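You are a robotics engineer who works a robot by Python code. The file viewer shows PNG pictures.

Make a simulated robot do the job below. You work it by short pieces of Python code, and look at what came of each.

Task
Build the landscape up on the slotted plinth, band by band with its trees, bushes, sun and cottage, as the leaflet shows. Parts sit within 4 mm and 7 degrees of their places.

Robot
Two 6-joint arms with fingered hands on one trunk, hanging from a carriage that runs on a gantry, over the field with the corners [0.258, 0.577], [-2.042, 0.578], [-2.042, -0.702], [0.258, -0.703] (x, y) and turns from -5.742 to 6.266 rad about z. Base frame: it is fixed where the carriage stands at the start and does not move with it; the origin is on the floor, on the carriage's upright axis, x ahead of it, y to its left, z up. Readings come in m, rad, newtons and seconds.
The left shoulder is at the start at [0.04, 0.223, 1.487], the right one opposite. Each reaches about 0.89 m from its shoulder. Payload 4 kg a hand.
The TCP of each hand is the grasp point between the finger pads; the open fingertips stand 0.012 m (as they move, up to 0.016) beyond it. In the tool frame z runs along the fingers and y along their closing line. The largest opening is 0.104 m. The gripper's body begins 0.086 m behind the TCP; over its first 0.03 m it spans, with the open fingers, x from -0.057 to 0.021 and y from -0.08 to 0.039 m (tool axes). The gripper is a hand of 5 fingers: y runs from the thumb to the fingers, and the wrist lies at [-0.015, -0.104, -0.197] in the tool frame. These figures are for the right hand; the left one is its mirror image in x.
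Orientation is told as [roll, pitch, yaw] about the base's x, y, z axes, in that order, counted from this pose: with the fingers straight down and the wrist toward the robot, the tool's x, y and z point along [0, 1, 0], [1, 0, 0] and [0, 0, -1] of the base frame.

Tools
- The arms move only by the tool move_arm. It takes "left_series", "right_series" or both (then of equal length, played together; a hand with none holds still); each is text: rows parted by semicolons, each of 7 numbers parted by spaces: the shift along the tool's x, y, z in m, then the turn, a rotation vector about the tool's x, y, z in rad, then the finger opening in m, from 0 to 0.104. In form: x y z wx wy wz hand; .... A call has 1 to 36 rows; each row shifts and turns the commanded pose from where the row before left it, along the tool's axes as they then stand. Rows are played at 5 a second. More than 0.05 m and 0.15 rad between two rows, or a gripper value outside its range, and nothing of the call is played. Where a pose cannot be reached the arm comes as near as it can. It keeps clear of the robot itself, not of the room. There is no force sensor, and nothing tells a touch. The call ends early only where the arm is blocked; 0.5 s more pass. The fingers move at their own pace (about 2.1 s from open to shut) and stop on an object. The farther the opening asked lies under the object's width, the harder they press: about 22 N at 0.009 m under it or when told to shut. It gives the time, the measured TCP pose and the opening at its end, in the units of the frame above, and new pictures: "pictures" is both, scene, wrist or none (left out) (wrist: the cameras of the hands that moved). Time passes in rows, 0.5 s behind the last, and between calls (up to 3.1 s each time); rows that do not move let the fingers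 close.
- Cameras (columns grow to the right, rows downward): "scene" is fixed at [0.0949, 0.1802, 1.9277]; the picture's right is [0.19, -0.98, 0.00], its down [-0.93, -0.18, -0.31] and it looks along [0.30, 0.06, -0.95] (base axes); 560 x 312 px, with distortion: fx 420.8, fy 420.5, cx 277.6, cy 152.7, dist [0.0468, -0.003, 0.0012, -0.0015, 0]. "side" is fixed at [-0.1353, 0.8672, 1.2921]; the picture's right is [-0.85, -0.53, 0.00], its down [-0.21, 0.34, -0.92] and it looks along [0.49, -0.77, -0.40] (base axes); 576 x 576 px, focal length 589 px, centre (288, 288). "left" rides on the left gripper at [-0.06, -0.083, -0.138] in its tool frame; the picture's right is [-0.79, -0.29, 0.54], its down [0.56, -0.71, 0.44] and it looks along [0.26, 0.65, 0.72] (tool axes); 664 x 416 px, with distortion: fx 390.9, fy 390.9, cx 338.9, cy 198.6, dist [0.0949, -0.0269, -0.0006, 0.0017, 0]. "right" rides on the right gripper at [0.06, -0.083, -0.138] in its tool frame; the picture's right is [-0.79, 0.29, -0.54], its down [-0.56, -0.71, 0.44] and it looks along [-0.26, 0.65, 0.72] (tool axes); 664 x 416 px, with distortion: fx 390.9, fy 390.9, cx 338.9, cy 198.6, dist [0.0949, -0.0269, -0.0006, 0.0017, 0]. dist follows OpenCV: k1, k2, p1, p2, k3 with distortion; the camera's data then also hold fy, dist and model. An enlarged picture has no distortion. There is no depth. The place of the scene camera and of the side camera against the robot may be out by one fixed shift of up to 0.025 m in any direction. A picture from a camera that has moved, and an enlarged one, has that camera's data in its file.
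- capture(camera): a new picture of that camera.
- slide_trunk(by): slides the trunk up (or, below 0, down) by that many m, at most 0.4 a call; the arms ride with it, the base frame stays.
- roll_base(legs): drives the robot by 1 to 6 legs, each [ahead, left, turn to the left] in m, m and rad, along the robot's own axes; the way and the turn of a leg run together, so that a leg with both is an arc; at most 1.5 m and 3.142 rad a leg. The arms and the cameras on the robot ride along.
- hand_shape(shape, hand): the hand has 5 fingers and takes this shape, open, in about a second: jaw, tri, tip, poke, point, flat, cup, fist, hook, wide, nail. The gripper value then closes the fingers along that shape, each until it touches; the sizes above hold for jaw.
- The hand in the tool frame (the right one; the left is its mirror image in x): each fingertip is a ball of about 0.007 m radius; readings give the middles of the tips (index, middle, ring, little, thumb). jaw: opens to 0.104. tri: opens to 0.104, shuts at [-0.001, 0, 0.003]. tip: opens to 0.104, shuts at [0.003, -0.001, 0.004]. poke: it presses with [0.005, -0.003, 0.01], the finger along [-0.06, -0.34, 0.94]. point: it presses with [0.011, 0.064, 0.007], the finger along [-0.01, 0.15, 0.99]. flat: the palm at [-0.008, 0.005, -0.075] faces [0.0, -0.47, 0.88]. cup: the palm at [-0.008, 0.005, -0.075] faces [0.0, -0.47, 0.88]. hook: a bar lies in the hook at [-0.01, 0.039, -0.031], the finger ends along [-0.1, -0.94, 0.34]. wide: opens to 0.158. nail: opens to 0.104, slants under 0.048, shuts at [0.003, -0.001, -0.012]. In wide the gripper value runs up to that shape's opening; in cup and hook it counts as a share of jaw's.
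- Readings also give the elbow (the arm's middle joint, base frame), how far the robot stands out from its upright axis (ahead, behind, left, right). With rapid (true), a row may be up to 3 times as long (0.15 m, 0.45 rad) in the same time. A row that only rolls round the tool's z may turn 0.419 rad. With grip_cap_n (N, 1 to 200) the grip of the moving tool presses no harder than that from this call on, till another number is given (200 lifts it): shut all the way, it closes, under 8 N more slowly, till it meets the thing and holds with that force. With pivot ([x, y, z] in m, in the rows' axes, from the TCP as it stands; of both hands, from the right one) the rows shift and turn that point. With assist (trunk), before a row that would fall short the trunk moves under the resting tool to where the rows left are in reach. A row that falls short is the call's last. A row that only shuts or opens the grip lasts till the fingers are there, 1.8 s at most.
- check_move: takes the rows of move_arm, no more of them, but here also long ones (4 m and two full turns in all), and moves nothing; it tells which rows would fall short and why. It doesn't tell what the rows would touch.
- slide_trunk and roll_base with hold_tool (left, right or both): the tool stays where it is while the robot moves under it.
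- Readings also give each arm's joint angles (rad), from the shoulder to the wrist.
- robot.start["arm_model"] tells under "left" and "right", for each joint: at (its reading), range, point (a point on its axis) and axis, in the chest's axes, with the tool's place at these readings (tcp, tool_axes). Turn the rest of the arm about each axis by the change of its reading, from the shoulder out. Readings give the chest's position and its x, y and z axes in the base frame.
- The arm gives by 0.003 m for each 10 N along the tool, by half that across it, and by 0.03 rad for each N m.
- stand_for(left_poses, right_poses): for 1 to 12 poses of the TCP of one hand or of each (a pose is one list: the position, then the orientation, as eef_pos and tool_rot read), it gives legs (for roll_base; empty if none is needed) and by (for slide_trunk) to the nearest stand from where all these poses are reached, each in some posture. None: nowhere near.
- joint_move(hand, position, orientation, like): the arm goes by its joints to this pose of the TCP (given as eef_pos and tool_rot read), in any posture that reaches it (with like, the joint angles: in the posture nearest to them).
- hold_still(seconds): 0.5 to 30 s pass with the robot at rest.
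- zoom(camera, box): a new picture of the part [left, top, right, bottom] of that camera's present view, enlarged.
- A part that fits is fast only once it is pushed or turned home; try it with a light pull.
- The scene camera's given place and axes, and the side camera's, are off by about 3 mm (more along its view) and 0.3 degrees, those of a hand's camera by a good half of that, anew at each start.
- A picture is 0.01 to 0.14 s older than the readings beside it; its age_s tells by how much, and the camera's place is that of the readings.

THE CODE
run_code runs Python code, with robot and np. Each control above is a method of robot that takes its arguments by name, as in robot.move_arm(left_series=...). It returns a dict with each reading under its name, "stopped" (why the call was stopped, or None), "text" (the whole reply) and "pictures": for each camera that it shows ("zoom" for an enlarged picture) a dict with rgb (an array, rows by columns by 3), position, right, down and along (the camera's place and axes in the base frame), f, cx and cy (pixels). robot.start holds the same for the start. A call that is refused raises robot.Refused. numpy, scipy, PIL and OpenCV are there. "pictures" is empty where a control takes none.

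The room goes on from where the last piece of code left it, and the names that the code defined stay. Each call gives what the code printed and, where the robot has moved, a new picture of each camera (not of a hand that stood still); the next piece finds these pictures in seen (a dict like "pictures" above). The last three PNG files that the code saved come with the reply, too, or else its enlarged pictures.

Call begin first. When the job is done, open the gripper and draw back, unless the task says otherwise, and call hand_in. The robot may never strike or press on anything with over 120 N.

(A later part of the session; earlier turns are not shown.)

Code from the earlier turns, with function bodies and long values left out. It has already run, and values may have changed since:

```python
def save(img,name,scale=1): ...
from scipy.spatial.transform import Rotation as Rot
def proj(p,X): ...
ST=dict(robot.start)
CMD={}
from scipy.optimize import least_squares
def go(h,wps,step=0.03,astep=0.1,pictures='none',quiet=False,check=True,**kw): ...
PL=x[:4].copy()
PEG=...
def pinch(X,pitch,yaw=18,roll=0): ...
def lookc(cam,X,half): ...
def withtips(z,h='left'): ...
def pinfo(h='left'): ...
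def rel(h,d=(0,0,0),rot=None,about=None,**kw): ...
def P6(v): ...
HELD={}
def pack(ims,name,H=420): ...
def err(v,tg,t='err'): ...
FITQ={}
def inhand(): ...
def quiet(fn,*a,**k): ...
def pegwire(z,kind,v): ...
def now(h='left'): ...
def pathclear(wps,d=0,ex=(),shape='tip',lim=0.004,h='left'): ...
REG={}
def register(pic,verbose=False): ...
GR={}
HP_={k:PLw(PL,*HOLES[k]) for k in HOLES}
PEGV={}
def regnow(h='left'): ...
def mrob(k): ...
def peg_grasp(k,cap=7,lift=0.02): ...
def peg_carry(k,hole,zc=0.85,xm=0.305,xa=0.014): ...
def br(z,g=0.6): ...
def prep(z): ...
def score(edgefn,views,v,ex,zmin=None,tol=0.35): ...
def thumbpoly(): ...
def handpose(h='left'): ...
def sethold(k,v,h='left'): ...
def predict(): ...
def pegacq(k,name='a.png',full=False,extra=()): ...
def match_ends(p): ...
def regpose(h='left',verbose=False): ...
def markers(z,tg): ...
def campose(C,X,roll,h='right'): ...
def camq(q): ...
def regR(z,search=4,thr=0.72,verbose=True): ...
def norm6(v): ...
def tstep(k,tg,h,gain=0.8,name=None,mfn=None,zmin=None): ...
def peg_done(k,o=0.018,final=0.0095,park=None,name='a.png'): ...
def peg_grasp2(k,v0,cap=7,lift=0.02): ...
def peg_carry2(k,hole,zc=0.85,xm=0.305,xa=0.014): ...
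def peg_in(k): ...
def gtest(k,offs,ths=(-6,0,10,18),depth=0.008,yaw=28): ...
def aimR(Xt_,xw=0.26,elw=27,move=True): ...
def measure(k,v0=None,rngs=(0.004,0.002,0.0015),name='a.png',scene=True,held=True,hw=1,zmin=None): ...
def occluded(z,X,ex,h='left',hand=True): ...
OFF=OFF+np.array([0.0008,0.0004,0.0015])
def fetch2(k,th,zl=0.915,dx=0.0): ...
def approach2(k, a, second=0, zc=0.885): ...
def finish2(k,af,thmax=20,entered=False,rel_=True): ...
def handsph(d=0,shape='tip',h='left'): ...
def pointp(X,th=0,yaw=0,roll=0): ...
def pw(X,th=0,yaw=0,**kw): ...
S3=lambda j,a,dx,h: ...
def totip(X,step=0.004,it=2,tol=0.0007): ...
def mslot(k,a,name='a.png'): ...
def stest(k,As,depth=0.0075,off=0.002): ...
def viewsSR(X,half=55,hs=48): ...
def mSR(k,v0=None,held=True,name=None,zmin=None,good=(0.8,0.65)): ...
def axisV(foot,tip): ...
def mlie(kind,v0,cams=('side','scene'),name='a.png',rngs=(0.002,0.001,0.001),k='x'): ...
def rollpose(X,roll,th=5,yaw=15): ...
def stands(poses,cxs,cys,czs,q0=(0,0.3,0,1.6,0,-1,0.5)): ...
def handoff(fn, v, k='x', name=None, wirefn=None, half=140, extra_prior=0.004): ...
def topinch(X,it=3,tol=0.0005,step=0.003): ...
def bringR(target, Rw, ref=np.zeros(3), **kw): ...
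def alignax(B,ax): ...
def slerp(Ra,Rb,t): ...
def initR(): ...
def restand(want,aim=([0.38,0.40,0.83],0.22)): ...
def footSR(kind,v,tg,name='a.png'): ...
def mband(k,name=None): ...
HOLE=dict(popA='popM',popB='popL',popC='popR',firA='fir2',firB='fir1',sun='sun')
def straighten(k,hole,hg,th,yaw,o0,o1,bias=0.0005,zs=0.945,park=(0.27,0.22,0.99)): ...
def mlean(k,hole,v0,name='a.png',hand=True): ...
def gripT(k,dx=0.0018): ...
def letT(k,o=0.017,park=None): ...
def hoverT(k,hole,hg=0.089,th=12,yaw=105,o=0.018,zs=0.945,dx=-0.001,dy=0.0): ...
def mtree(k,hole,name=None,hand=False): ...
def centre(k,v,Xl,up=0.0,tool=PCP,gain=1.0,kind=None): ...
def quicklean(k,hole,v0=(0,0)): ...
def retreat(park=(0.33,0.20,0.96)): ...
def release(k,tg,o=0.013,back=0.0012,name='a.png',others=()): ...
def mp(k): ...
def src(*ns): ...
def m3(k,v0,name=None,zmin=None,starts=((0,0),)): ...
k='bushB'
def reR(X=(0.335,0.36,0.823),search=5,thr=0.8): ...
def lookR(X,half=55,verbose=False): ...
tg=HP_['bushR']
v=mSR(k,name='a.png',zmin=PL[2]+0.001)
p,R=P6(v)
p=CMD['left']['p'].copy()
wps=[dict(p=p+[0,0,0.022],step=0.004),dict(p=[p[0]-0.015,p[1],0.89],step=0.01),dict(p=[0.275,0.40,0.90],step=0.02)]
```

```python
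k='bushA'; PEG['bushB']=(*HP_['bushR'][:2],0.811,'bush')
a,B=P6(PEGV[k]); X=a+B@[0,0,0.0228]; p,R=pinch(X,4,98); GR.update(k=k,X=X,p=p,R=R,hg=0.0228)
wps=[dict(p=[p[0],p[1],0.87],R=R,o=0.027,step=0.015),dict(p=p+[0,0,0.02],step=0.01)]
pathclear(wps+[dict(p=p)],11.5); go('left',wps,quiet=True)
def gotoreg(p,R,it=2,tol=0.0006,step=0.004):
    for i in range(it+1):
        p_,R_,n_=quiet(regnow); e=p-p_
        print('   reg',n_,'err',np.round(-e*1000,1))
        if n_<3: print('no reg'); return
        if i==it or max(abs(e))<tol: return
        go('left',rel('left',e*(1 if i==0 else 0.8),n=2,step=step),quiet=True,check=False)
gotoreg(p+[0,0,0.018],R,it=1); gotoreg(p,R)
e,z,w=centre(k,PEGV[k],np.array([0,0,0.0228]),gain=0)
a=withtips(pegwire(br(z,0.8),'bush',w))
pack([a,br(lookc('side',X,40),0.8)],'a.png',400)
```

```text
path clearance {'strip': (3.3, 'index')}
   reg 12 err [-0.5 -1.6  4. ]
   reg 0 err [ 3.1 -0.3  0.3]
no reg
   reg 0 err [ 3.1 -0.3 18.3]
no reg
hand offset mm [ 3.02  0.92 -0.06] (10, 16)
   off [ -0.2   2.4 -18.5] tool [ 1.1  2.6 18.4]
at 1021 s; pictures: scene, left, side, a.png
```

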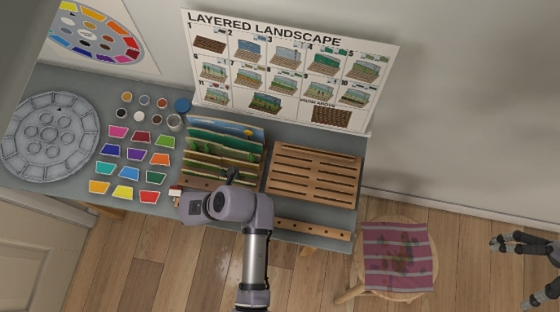

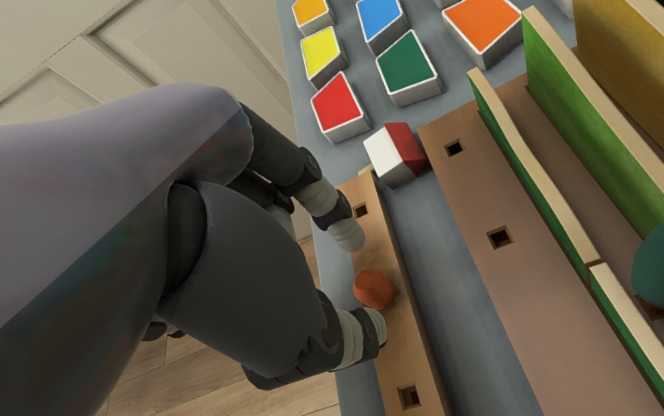

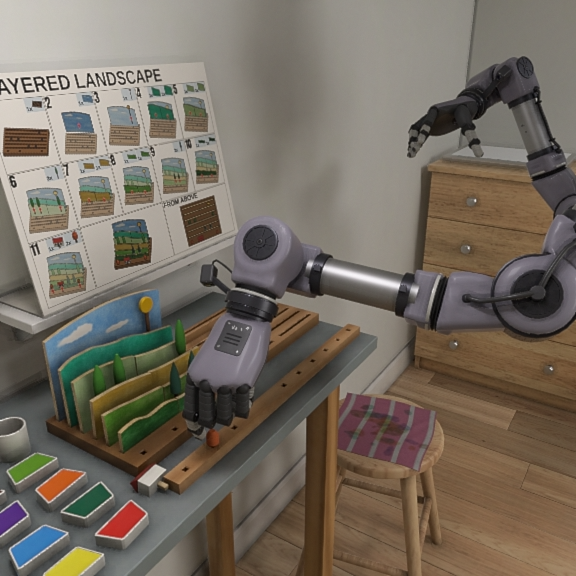

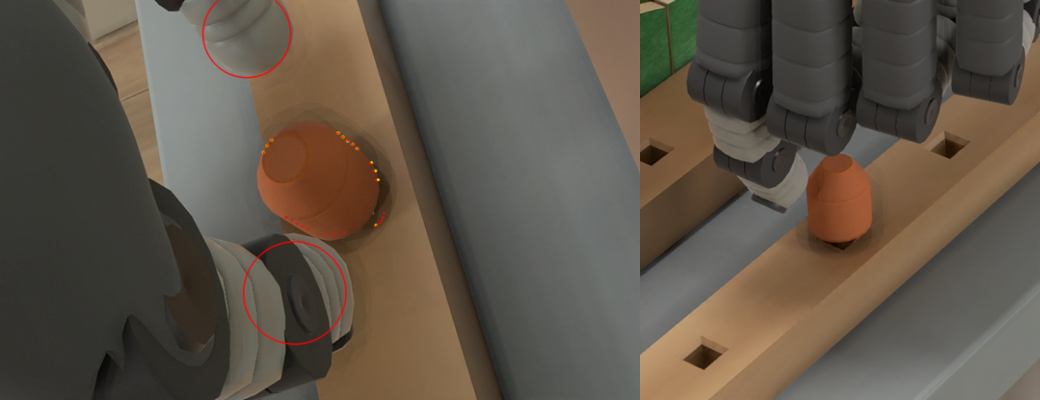

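```python
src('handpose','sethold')
OFF0=OFF.copy(); print(OFF0)
def relearn(tries=((0,0,0),(-3,0,0),(3,0,0),(0,3,0),(0,-3,0))):
    global OFF
    base=OFF.copy()
    for d in tries:
        OFF=base+np.array(d)/1000; REG.clear(); p_,R_,n_=quiet(regnow)
        if n_>=4:
            OFF=OFF+(p_-now()[0]); REG.clear(); p_,R_,n_=quiet(regnow); OFF=OFF+(p_-now()[0]); print('   OFF',np.round((OFF-OFF0)*1000,1),n_); return True
    OFF=base; print('   no reg'); return False
relearn()
gotoreg(p+[0,0,0.008],R,it=1); relearn(); gotoreg(p,R)
e,z,w=centre(k,PEGV[k],np.array([0,0,0.0228]),gain=0)
a=withtips(pegwire(br(z,0.8),'bush',w))
pack([a,br(lookc('side',X,40),0.8)],'a.png',400)
```

```text
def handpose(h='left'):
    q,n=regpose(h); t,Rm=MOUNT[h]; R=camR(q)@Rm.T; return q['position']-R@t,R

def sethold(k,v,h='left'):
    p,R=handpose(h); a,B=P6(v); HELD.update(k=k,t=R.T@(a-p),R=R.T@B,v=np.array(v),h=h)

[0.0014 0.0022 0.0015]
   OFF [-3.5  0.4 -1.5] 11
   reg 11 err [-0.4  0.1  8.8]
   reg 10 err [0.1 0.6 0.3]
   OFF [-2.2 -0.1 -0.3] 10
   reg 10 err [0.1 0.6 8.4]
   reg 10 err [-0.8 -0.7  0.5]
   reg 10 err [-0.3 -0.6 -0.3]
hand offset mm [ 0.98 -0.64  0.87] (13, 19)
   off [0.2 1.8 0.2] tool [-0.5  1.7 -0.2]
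at 1024 s; pictures: scene, left, side, a.png
```

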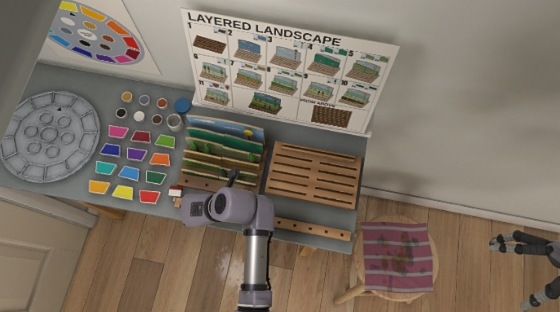

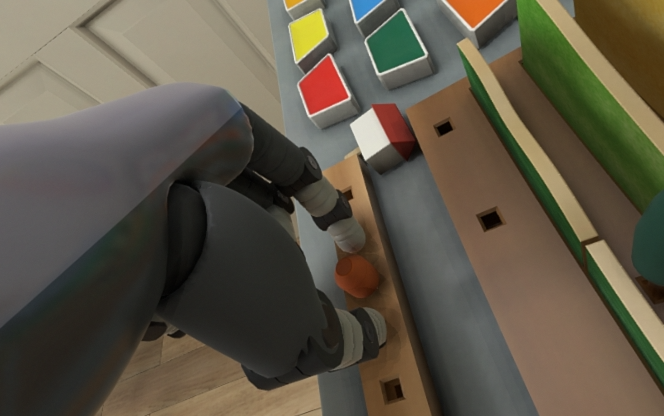

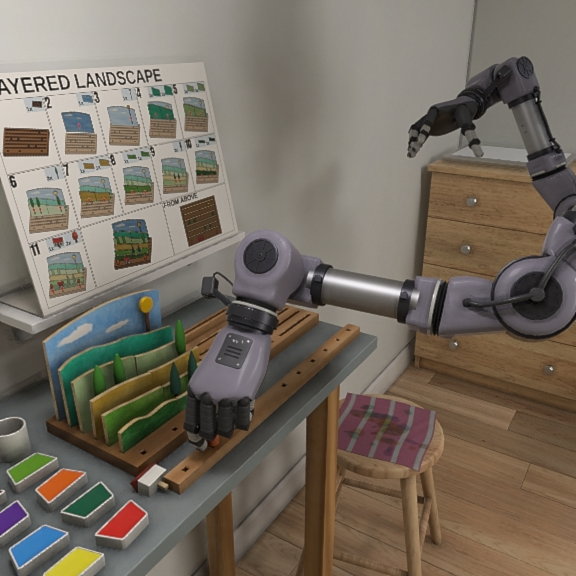

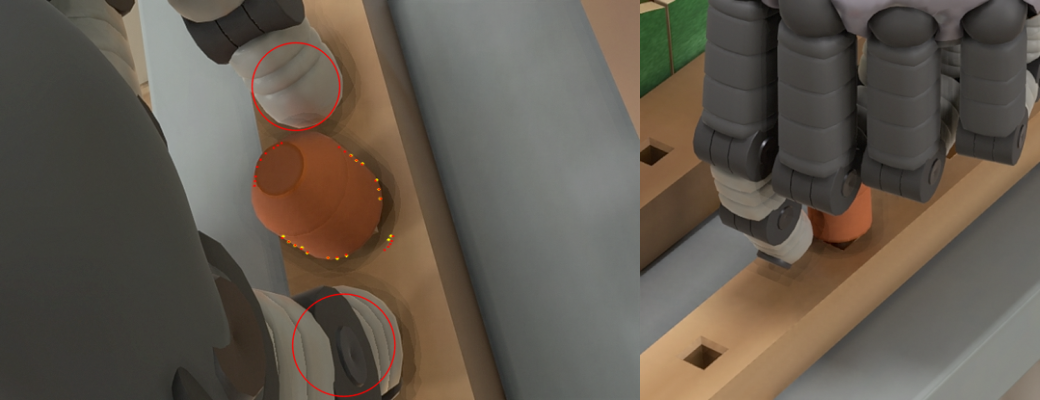

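```python
e,z,w=centre(k,PEGV[k],np.array([0,0,0.0228]),gain=1)
e,z,w=centre(k,PEGV[k],np.array([0,0,0.0228]),gain=0)
if max(abs(e[:2]))>0.0008:
    e,z,w=centre(k,PEGV[k],np.array([0,0,0.0228]),gain=0.8); e,z,w=centre(k,PEGV[k],np.array([0,0,0.0228]),gain=0)
assert max(abs(e[:2]))<0.001
v=peg_grasp2(k,PEGV[k].copy(),cap=5,lift=0.025); print(ST['left_opening'])
```

```text
hand offset mm [ 1.13 -0.83  1.88] (12, 19)
   off [0.4 1.6 1.2] tool [-0.7  1.5 -1.2]
hand offset mm [0.14 0.17 2.26] (13, 18)
   off [-0.7  0.8  0.7] tool [ 0.5  0.9 -0.8]
hand offset mm [0.1  0.28 3.42] (12, 19)
   off [-0.7  0.9  1.9] tool [ 0.5  1.  -1.9]
hand offset mm [-0.67 -0.84  1.13] (16, 19)
   off [ 0.2 -0.7 -0.7] tool [-0.  -0.7  0.7]
pinch centre [263.4156 400.8472 830.4471] line [ 3.3732 25.2904 -2.3055] len 25.6 yaw 82.4 elev -5.2
   fit [11, 13, 22] [16, 13, 22] reg [2, 12] [-0.4  0.5 -0.1]
bushA foot mm [263.71 402.52 832.  ] rot deg (x,y,z) [1.06 0.   0.  ]
   in hand [-0.8 -1.1 27.3] [-178.93   -3.91 -171.94]
0.0085
at 1029 s; pictures: scene, left, side, b.png
```

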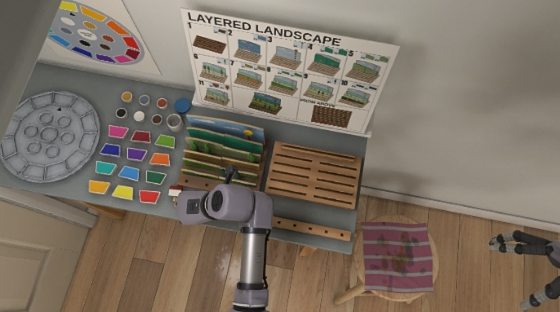

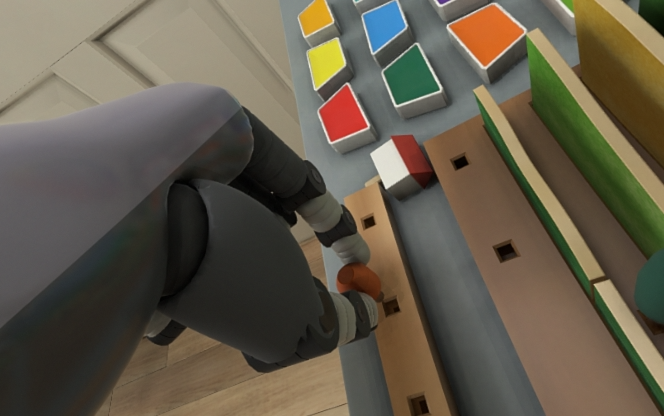

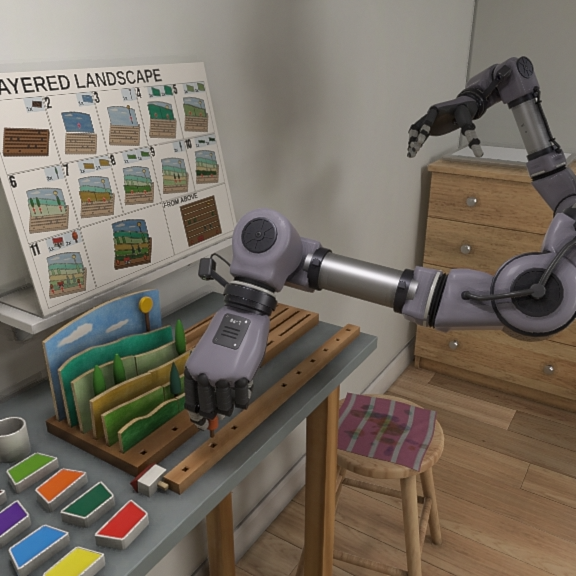

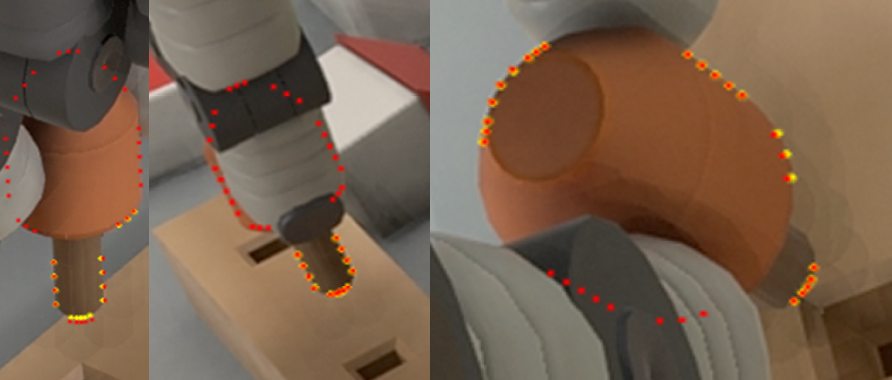

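```python
v=peg_carry2(k,'bushL',zc=0.84,xm=0.29,xa=0.012); pinfo(); tg=HP_['bushL']
footSR('bush',v,tg,'b.png'); print(ST['left_joint angles'])
```

```text
path clearance {}
   fit [13, 14, 20] [16, 15, 22] reg [2, 14] [-0.3 -0.5  0.1]
err mm [-0.68 -0.58  8.72] deg [ 0.86 -0.73 -0.14]
   in hand [-1.3 -0.7 28.3] [-178.09   -3.29 -171.94]
pinch centre [323.806 460.967 855.006] line [ 2.8217 25.8026 -1.9707] len 26.0 yaw 83.8 elev -4.3
[0.719, 0.546, 0.0, 0.689, -0.197, -1.297, 1.428]
at 1031 s; pictures: scene, left, side, a.png, b.png
```

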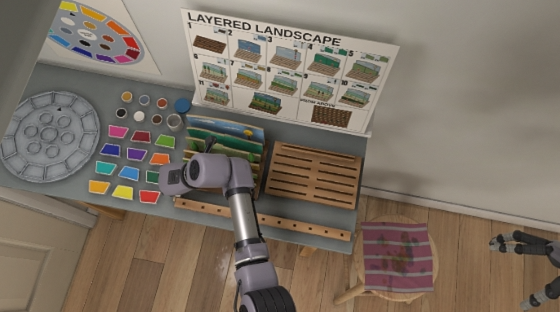

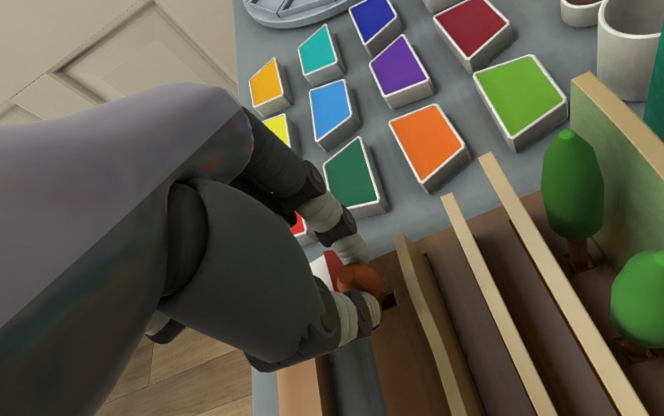

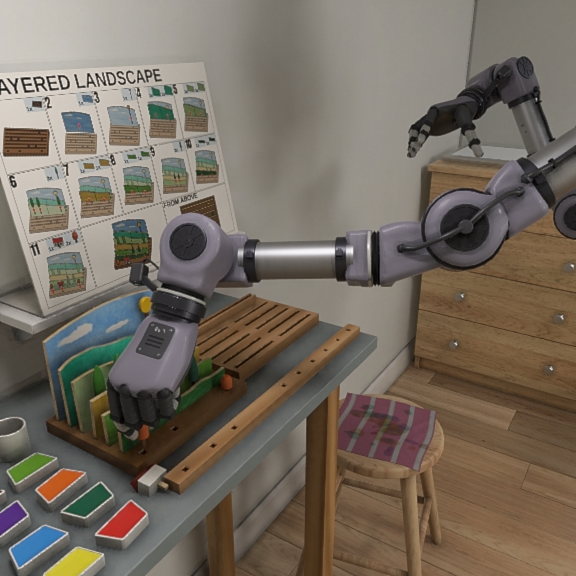

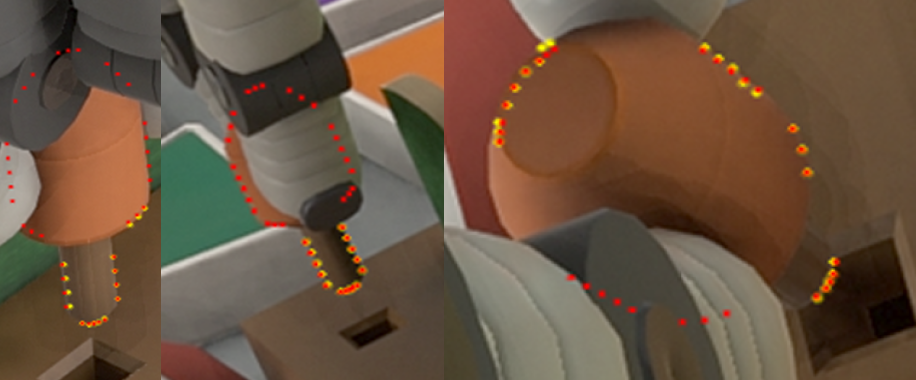

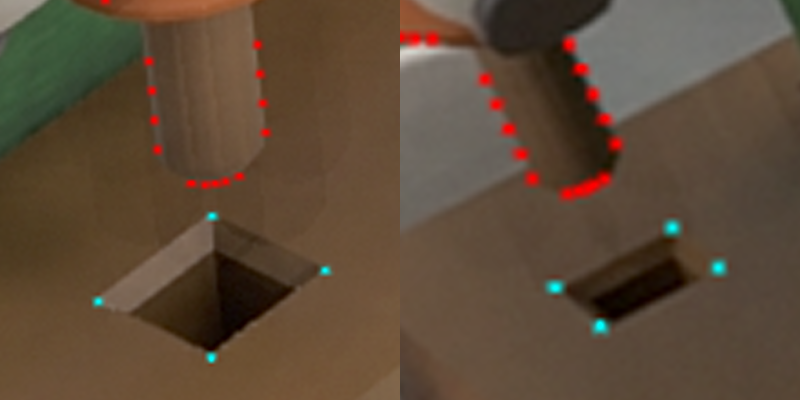

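```python
v=tstep(k,tg,0.002)
for i in range(4):
    if FITQ['inl']<0.55: break
    if max(abs(v[:2]-tg[:2]))<0.0004 and v[2]-tg[2]<0.003: break
    v=tstep(k,tg,0.0013)
v=mSR(k,name='a.png'); footSR('bush',v,tg,'b.png')
```

```text
fit [15, 6, 20] [15, 13, 22] reg [0, 14] [0. 0. 0.]
err mm [ 0.61 -0.12  2.97] deg [ 0.16 -0.9  -0.14]
   in hand [-1.4 -0.7 28.1] [-178.79   -3.17 -171.99]
   fit [15, 7, 19] [15, 13, 22] reg [0, 14] [0. 0. 0.]
at 1033 s; pictures: scene, left, side, a.png, b.png
```

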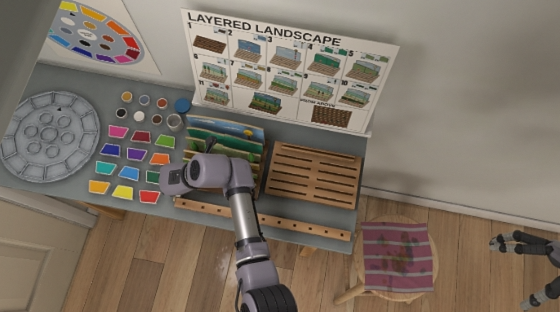

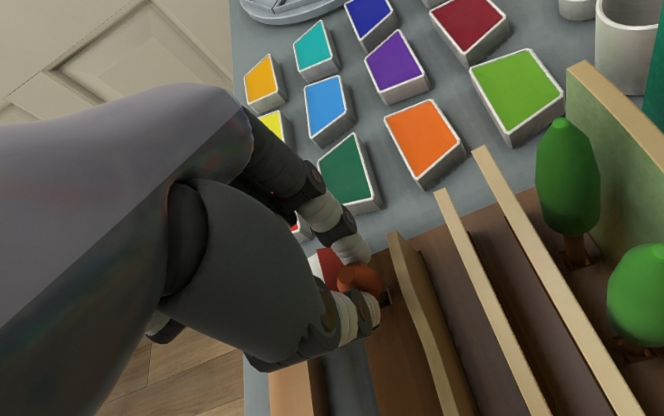

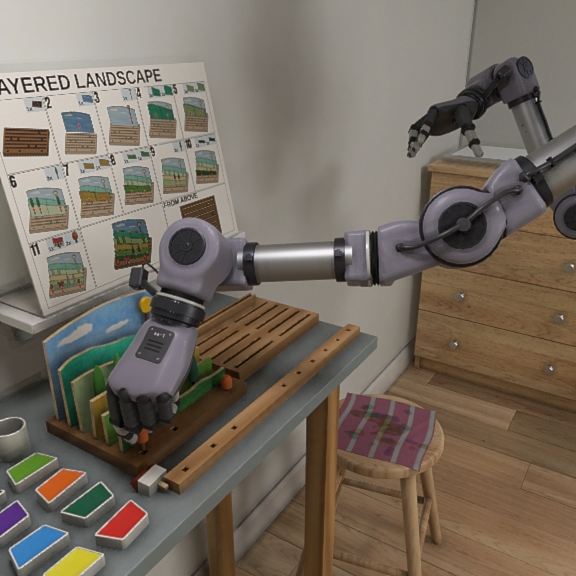

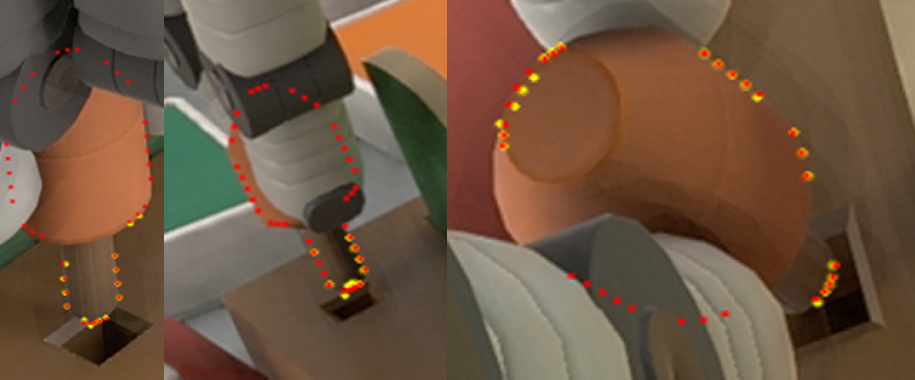

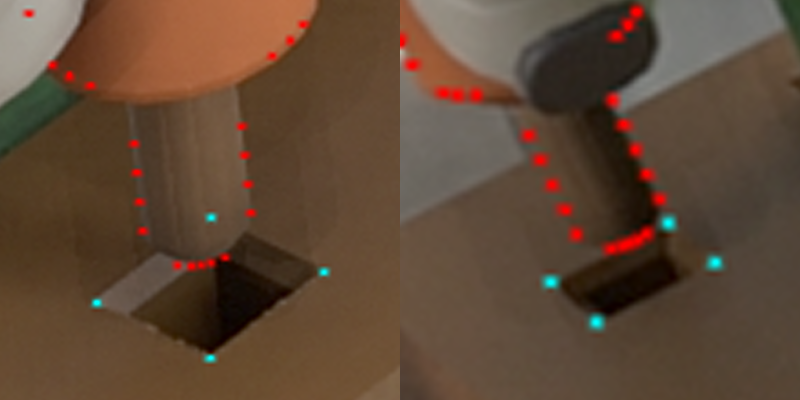

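```python
v=tstep(k,tg,0.0012,gain=0.9,name='a.png'); footSR('bush',v,tg,'b.png')
```

```text
fit [13, 9, 19] [13, 13, 22] reg [0, 14] [0. 0. 0.]
err mm [-0.27 -0.45  0.86] deg [ 0.93 -0.87 -0.14]
   in hand [-1.6 -0.9 27.9] [-178.04   -3.14 -171.95]
at 1033 s; pictures: scene, side, a.png, b.png
```

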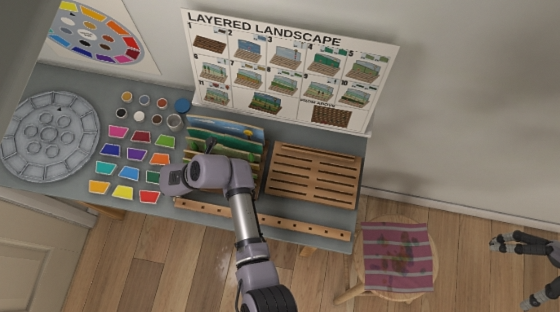

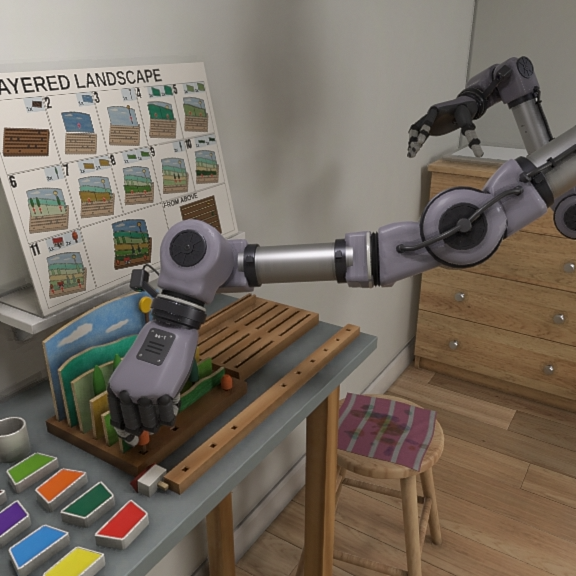

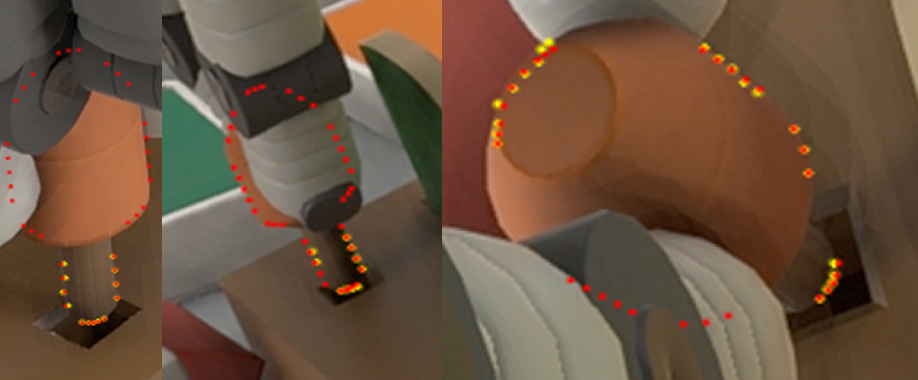

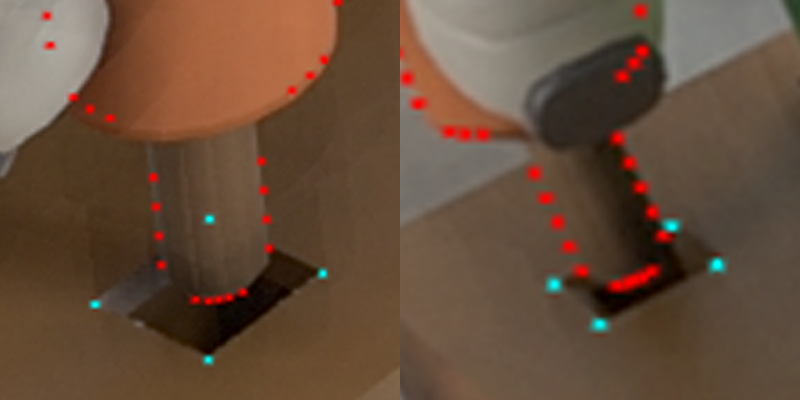

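```python
e=v[:3]-tg
go('left',rel('left',(0.0003,0.0005,-(e[2]+0.0055)),step=0.0015),quiet=True,check=False)
v=mSR(k,name='a.png',zmin=PL[2]+0.001); err(v,tg); inhand(); footSR('bush',v,tg,'b.png'); p,R=P6(v); print('crown',(p+R@[0,0,0.022]-tg)*1000)
```

```text
fit [2, 2, 16] [2, 3, 17] reg [0, 13] [0. 0. 0.]
err mm [-0.14 -0.38 -4.13] deg [-1.1  -1.74 -0.14]
   in hand [-1.3 -1.2 27.4] [ 179.92   -2.28 -171.94]
crown [-0.8094  0.0403 17.859 ]
at 1035 s; pictures: scene, left, side, a.png, b.png
```

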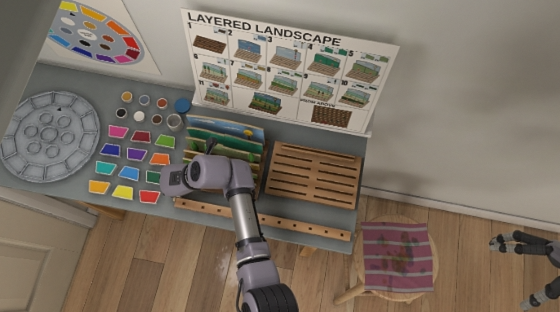

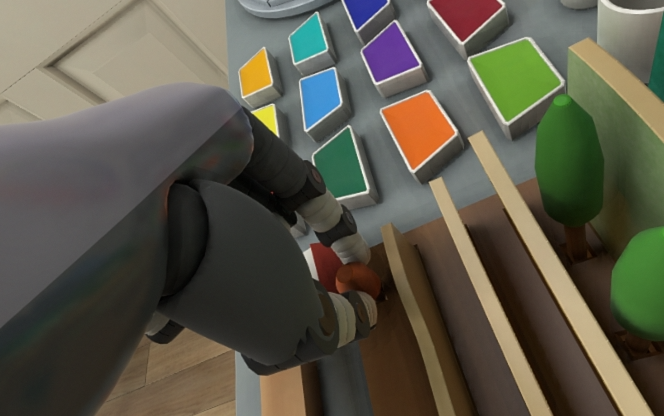

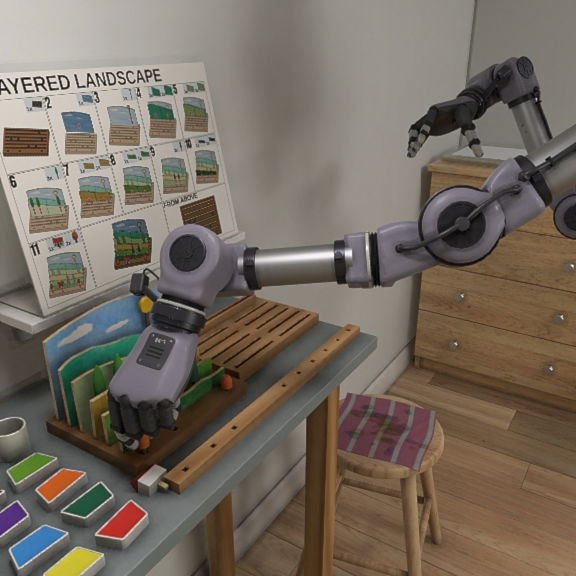

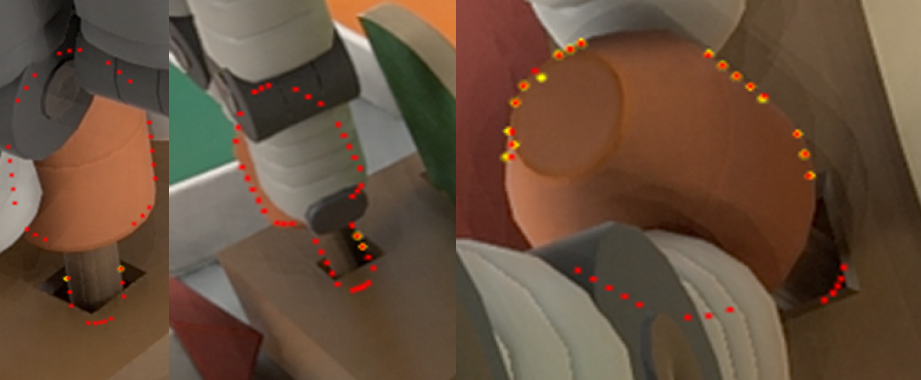

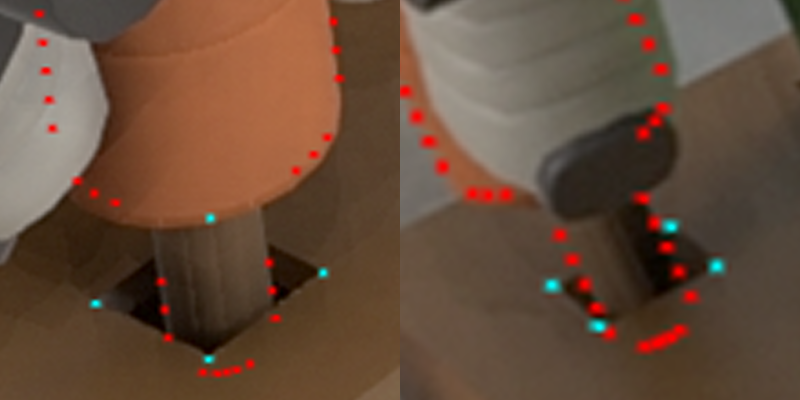

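```python
go('left',rel('left',(0.0007,0.0,-0.0052),step=0.0015),quiet=True,check=False)
v=mSR(k,name='a.png',zmin=PL[2]+0.001); err(v,tg); inhand(); p,R=P6(v); print('crown',(p+R@[0,0,0.022]-tg)*1000); footSR('bush',v,tg,'b.png')
```

```text
fit [1, 0, 14] [1, 0, 17] reg [0, 14] [0. 0. 0.]
err mm [ -0.73  -1.   -10.46] deg [-2.84  0.07 -0.14]
   in hand [-0.6 -1.8 27.8] [ 178.22   -4.1  -171.97]
crown [-0.7059  0.0951 11.5092]
at 1036 s; pictures: scene, left, side, a.png, b.png
```

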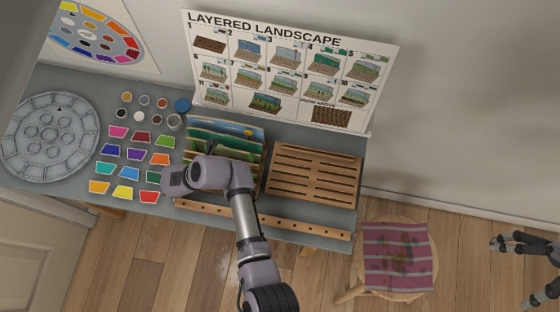

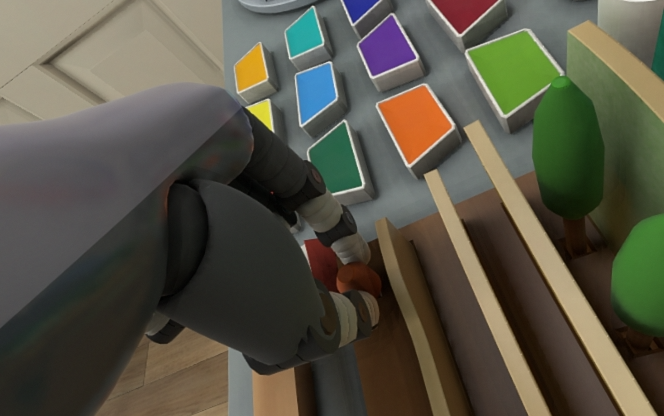

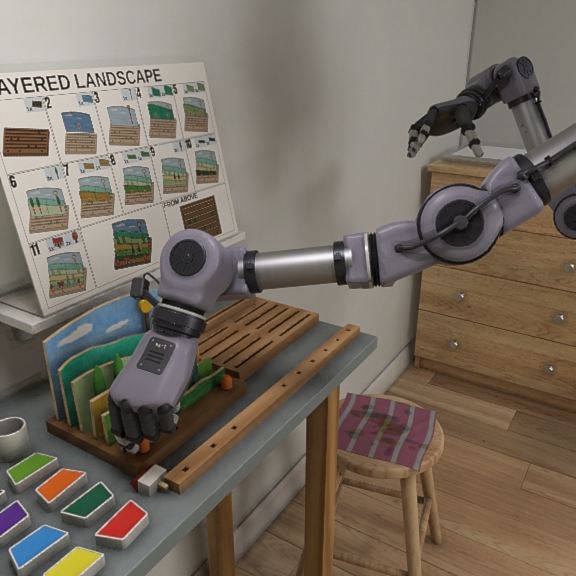

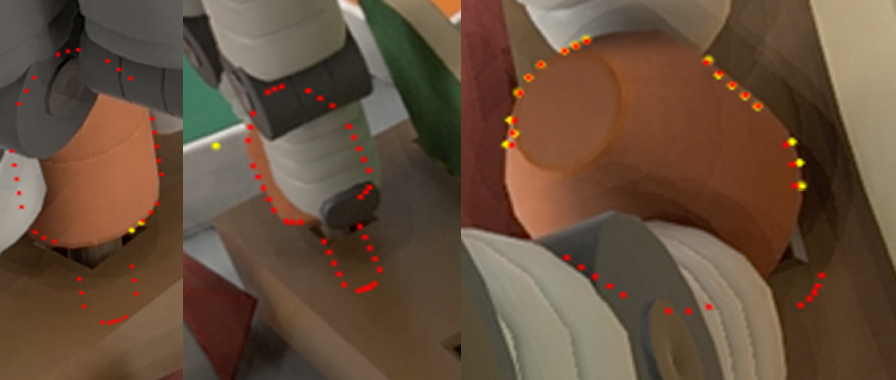

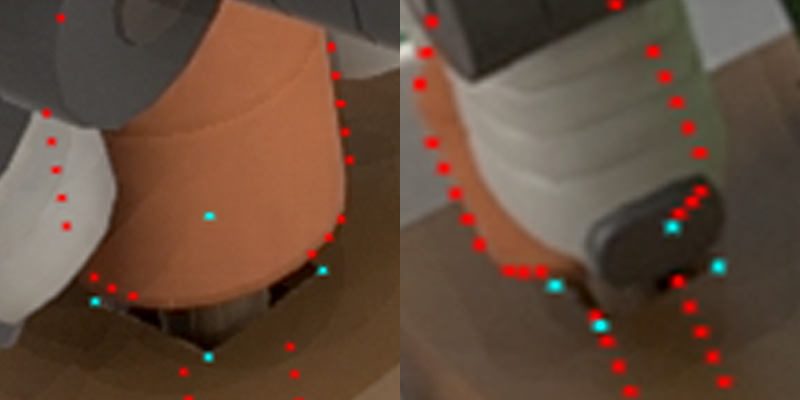

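```python
go('left',[dict(o=0.025,n=3)],quiet=True,check=False); pinfo(); PEG['bushA']=(*HP_['bushL'][:2],0.811,'bush')
p=CMD['left']['p'].copy()
wps=[dict(p=p+[0,0,0.022],step=0.004),dict(p=[p[0]-0.02,p[1],0.89],step=0.01),dict(p=[0.275,0.28,0.90],step=0.025)]
pathclear(wps,10); go('left',wps,quiet=True); HELD['k']=None; HOLE['bushA']='bushL'
w=mtree('bushA','bushL',name='b.png')
```

```text
pinch centre [324.3835 462.4717 834.7458] line [ 0.9438 41.096  -1.8945] len 41.2 yaw 88.7 elev -2.6
path clearance {'bushA': (0.2, 'thumb')}
bushA [17, 5, 13]/[25, 8, 19] mm [  0.08  -0.02 -11.83] deg [ 1.04 -0.1  -0.14]
at 1042 s; pictures: scene, left, side, b.png
```

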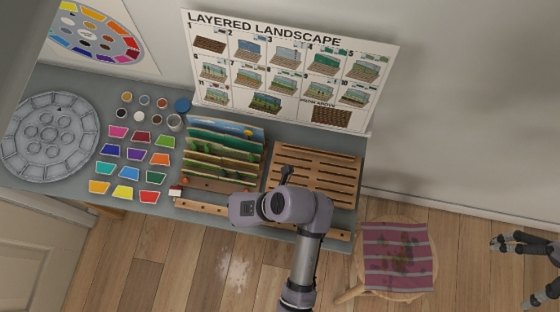

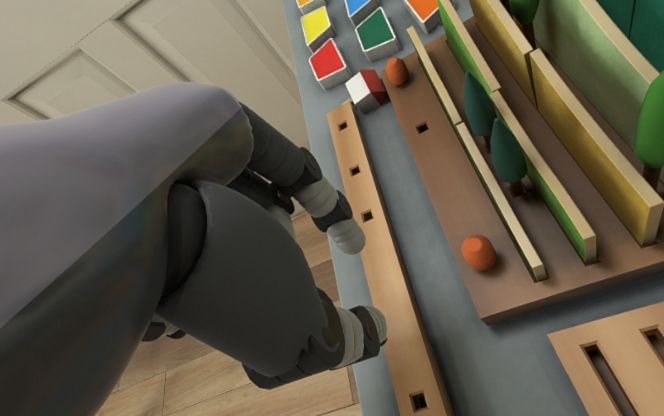

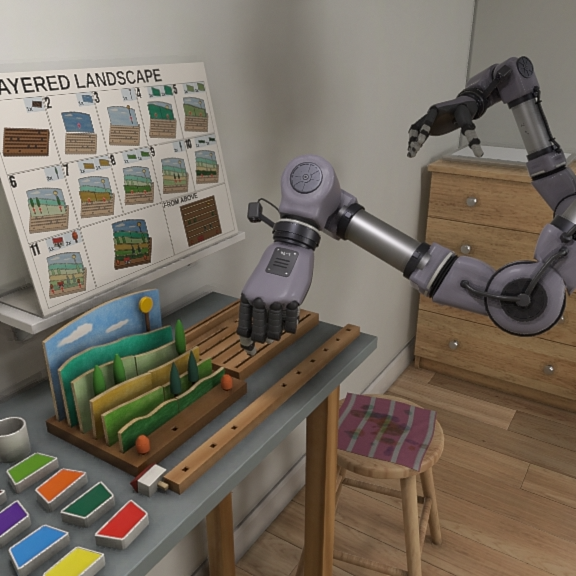

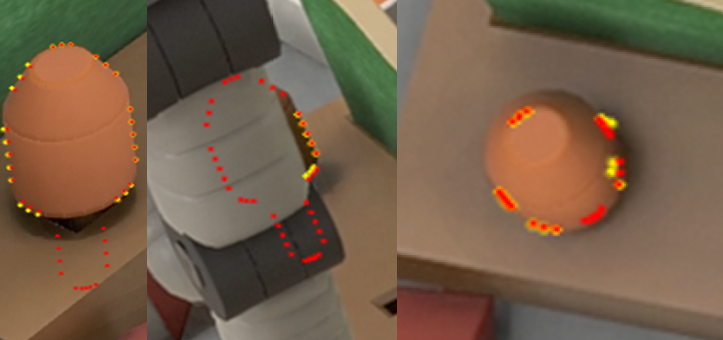

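```python
p,R=pinch([0.30,0.37,0.93],4,98)
go('left',[dict(p=[0.285,0.30,0.93]),dict(p=p,R=R)],quiet=True); relearn()
C0=np.array([0.290,0.478,0.812])
zl=register(lookc('left',C0,80)); zs=lookc('side',C0,48); zr=lookR(C0); print(zr['reg'])
pack([br(zl,0.8),br(zs,0.8)],'a.png',560)
save(br(zr,0.8)['rgb'],'b.png')
CV=dict(l=zl,s=zs,r=zr)
```

```text
OFF [-2.  -2.2  0.2] 27
0
at 1043 s; pictures: scene, left, side, a.png, b.png
```

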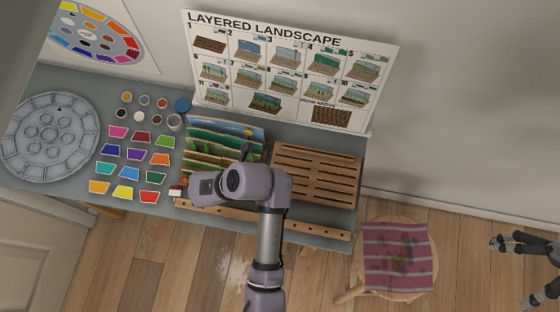

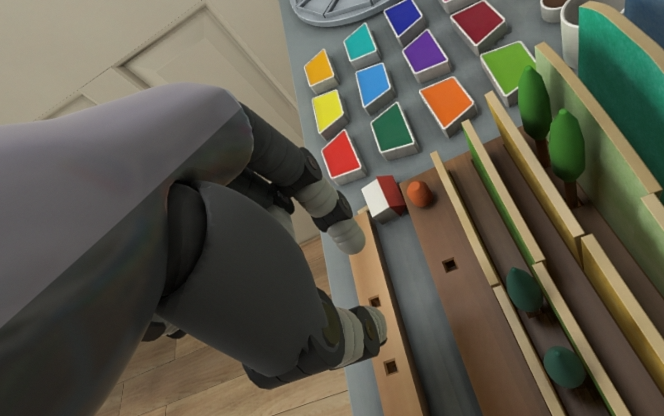

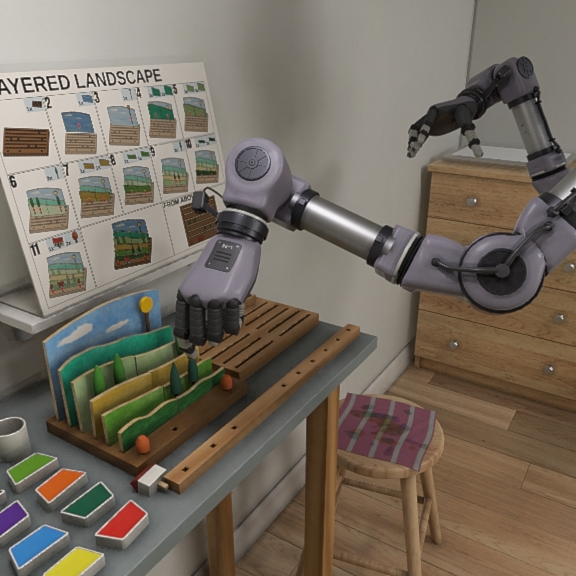

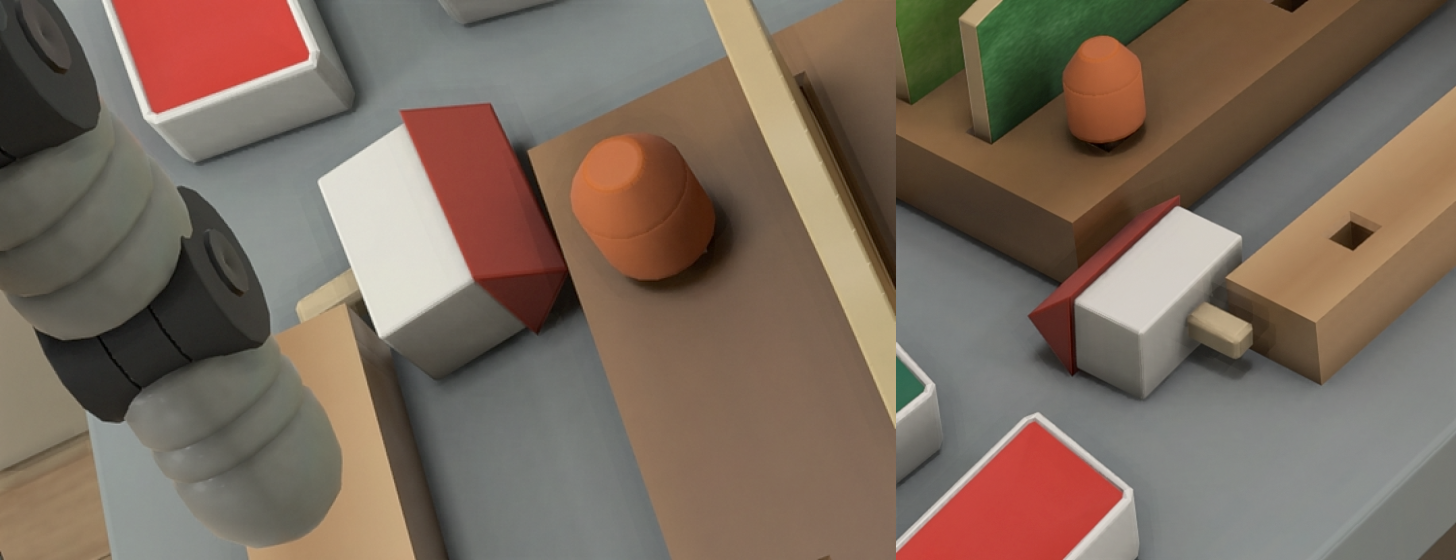

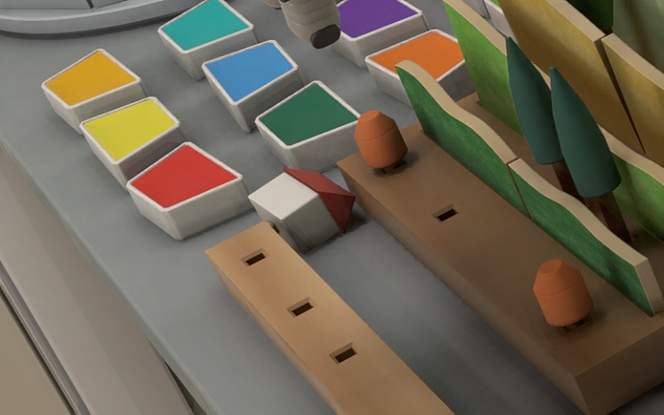

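```python
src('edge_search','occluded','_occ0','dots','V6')
fl=416/560; fs_=576/560; ox=896
def cpts(d):
    ht,hl,hw,rw,rl,hr,pl=d
    return dict(fb_p=(ht,-hl,0),fb_m=(ht,hl,0),fd_m=(-ht,hl,0),fd_p=(-ht,-hl,0),eb_p=(rw,-rl,hw),eb_m=(rw,rl,hw),r_p=(0,-rl,hr),r_m=(0,rl,hr),ed_m=(-rw,rl,hw),ed_p=(-rw,-rl,hw),wb_p=(ht,-hl,hw),wb_m=(ht,hl,hw),pg1=(0.0027,-0.0027,-pl),pg2=(0.0027,0.0027,-pl),pg3=(-0.0027,-0.0027,-pl))
oL=dict(fb_p=(319,181),fb_m=(382,338),fd_m=(438,380),eb_p=(401,109),eb_m=(475,279),r_p=(491,103),r_m=(565,269),ed_m=(538,334))
oS=dict(fb_p=(1141,333),fd_p=(1141,400),fb_m=(1241,237),wb_p=(1076,299),wb_m=(1180,206),r_p=(1029,316),ed_p=(1073,375),eb_m=(1179,196),pg1=(1235,341),pg2=(1252,324),pg3=(1236,358))
RL0=np.array([[0,0,1],[0,-1,0],[1,0,0.]])
def res(x):
    R=Rot.from_rotvec(x[3:6]).as_matrix()@RL0; P=cpts(x[6:]); out=[]
    for n,u in oL.items(): out+=list(proj(CV['l'],x[:3]+R@np.array(P[n]))[0]-np.array(u)*664/896)
    for n,u in oS.items(): out+=list(proj(CV['s'],x[:3]+R@np.array(P[n]))[0]-(np.array(u)-[ox,0])*fs_)
    return np.array(out)
s=least_squares(res,[0.278,0.478,0.812,0,0,0,0.008,0.015,0.016,0.009,0.016,0.026,0.012],x_scale=0.001)
print(np.round(s.x[:3]*1000,2),np.round(np.degrees(s.x[3:6]),2),np.round(s.x[6:]*1000,2),np.round(res(s.x),1))
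CX=s.x.copy()
```

```text
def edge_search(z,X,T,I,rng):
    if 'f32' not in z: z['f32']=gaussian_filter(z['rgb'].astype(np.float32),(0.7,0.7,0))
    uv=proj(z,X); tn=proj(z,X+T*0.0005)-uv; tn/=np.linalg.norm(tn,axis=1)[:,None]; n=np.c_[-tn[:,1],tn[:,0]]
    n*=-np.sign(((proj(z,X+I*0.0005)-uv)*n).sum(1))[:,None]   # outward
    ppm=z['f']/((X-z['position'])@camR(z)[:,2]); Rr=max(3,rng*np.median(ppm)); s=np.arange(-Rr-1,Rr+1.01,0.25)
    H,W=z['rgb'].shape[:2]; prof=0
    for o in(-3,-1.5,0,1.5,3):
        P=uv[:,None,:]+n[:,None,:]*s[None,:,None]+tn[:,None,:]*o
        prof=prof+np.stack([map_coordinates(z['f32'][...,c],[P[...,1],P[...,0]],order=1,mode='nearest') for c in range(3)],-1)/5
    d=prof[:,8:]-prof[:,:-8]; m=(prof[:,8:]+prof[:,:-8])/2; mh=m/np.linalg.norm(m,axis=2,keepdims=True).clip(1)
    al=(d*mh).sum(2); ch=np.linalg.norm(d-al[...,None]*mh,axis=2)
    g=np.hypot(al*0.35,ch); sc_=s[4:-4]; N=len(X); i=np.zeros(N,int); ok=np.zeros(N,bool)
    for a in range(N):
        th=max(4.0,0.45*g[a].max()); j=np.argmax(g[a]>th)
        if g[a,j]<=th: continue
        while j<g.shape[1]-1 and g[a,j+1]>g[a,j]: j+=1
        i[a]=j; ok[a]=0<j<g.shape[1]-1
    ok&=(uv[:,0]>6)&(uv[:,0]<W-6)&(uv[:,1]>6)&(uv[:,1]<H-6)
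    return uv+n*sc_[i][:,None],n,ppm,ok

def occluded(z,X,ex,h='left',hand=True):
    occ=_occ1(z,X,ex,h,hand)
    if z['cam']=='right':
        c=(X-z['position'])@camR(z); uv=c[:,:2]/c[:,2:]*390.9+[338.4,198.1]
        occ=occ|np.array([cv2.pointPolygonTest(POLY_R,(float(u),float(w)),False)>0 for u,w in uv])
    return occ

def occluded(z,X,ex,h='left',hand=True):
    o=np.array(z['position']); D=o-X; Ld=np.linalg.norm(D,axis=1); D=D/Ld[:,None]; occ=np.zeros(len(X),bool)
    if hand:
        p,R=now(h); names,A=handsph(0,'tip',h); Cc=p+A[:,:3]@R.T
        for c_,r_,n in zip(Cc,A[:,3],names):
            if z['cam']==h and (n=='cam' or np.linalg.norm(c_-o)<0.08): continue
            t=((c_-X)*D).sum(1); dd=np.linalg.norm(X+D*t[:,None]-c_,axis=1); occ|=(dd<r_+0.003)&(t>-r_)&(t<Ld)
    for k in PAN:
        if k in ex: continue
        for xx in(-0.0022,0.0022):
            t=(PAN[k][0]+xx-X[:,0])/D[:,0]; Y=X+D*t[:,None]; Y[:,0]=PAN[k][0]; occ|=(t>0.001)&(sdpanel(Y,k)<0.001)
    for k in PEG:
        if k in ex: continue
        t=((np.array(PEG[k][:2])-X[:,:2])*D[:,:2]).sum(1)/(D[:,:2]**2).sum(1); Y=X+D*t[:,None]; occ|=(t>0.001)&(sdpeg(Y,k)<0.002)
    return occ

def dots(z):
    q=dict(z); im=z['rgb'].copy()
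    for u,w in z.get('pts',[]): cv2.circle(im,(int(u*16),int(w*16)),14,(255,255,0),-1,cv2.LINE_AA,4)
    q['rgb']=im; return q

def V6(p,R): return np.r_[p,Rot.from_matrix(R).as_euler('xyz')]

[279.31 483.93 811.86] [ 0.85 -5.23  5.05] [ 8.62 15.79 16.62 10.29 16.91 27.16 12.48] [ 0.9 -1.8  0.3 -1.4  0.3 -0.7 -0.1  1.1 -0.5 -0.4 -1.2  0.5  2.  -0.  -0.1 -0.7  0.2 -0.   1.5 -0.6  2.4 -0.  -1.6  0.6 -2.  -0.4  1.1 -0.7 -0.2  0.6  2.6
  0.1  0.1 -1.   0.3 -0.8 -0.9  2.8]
at 1043 s; pictures: none, as the robot has not moved
```

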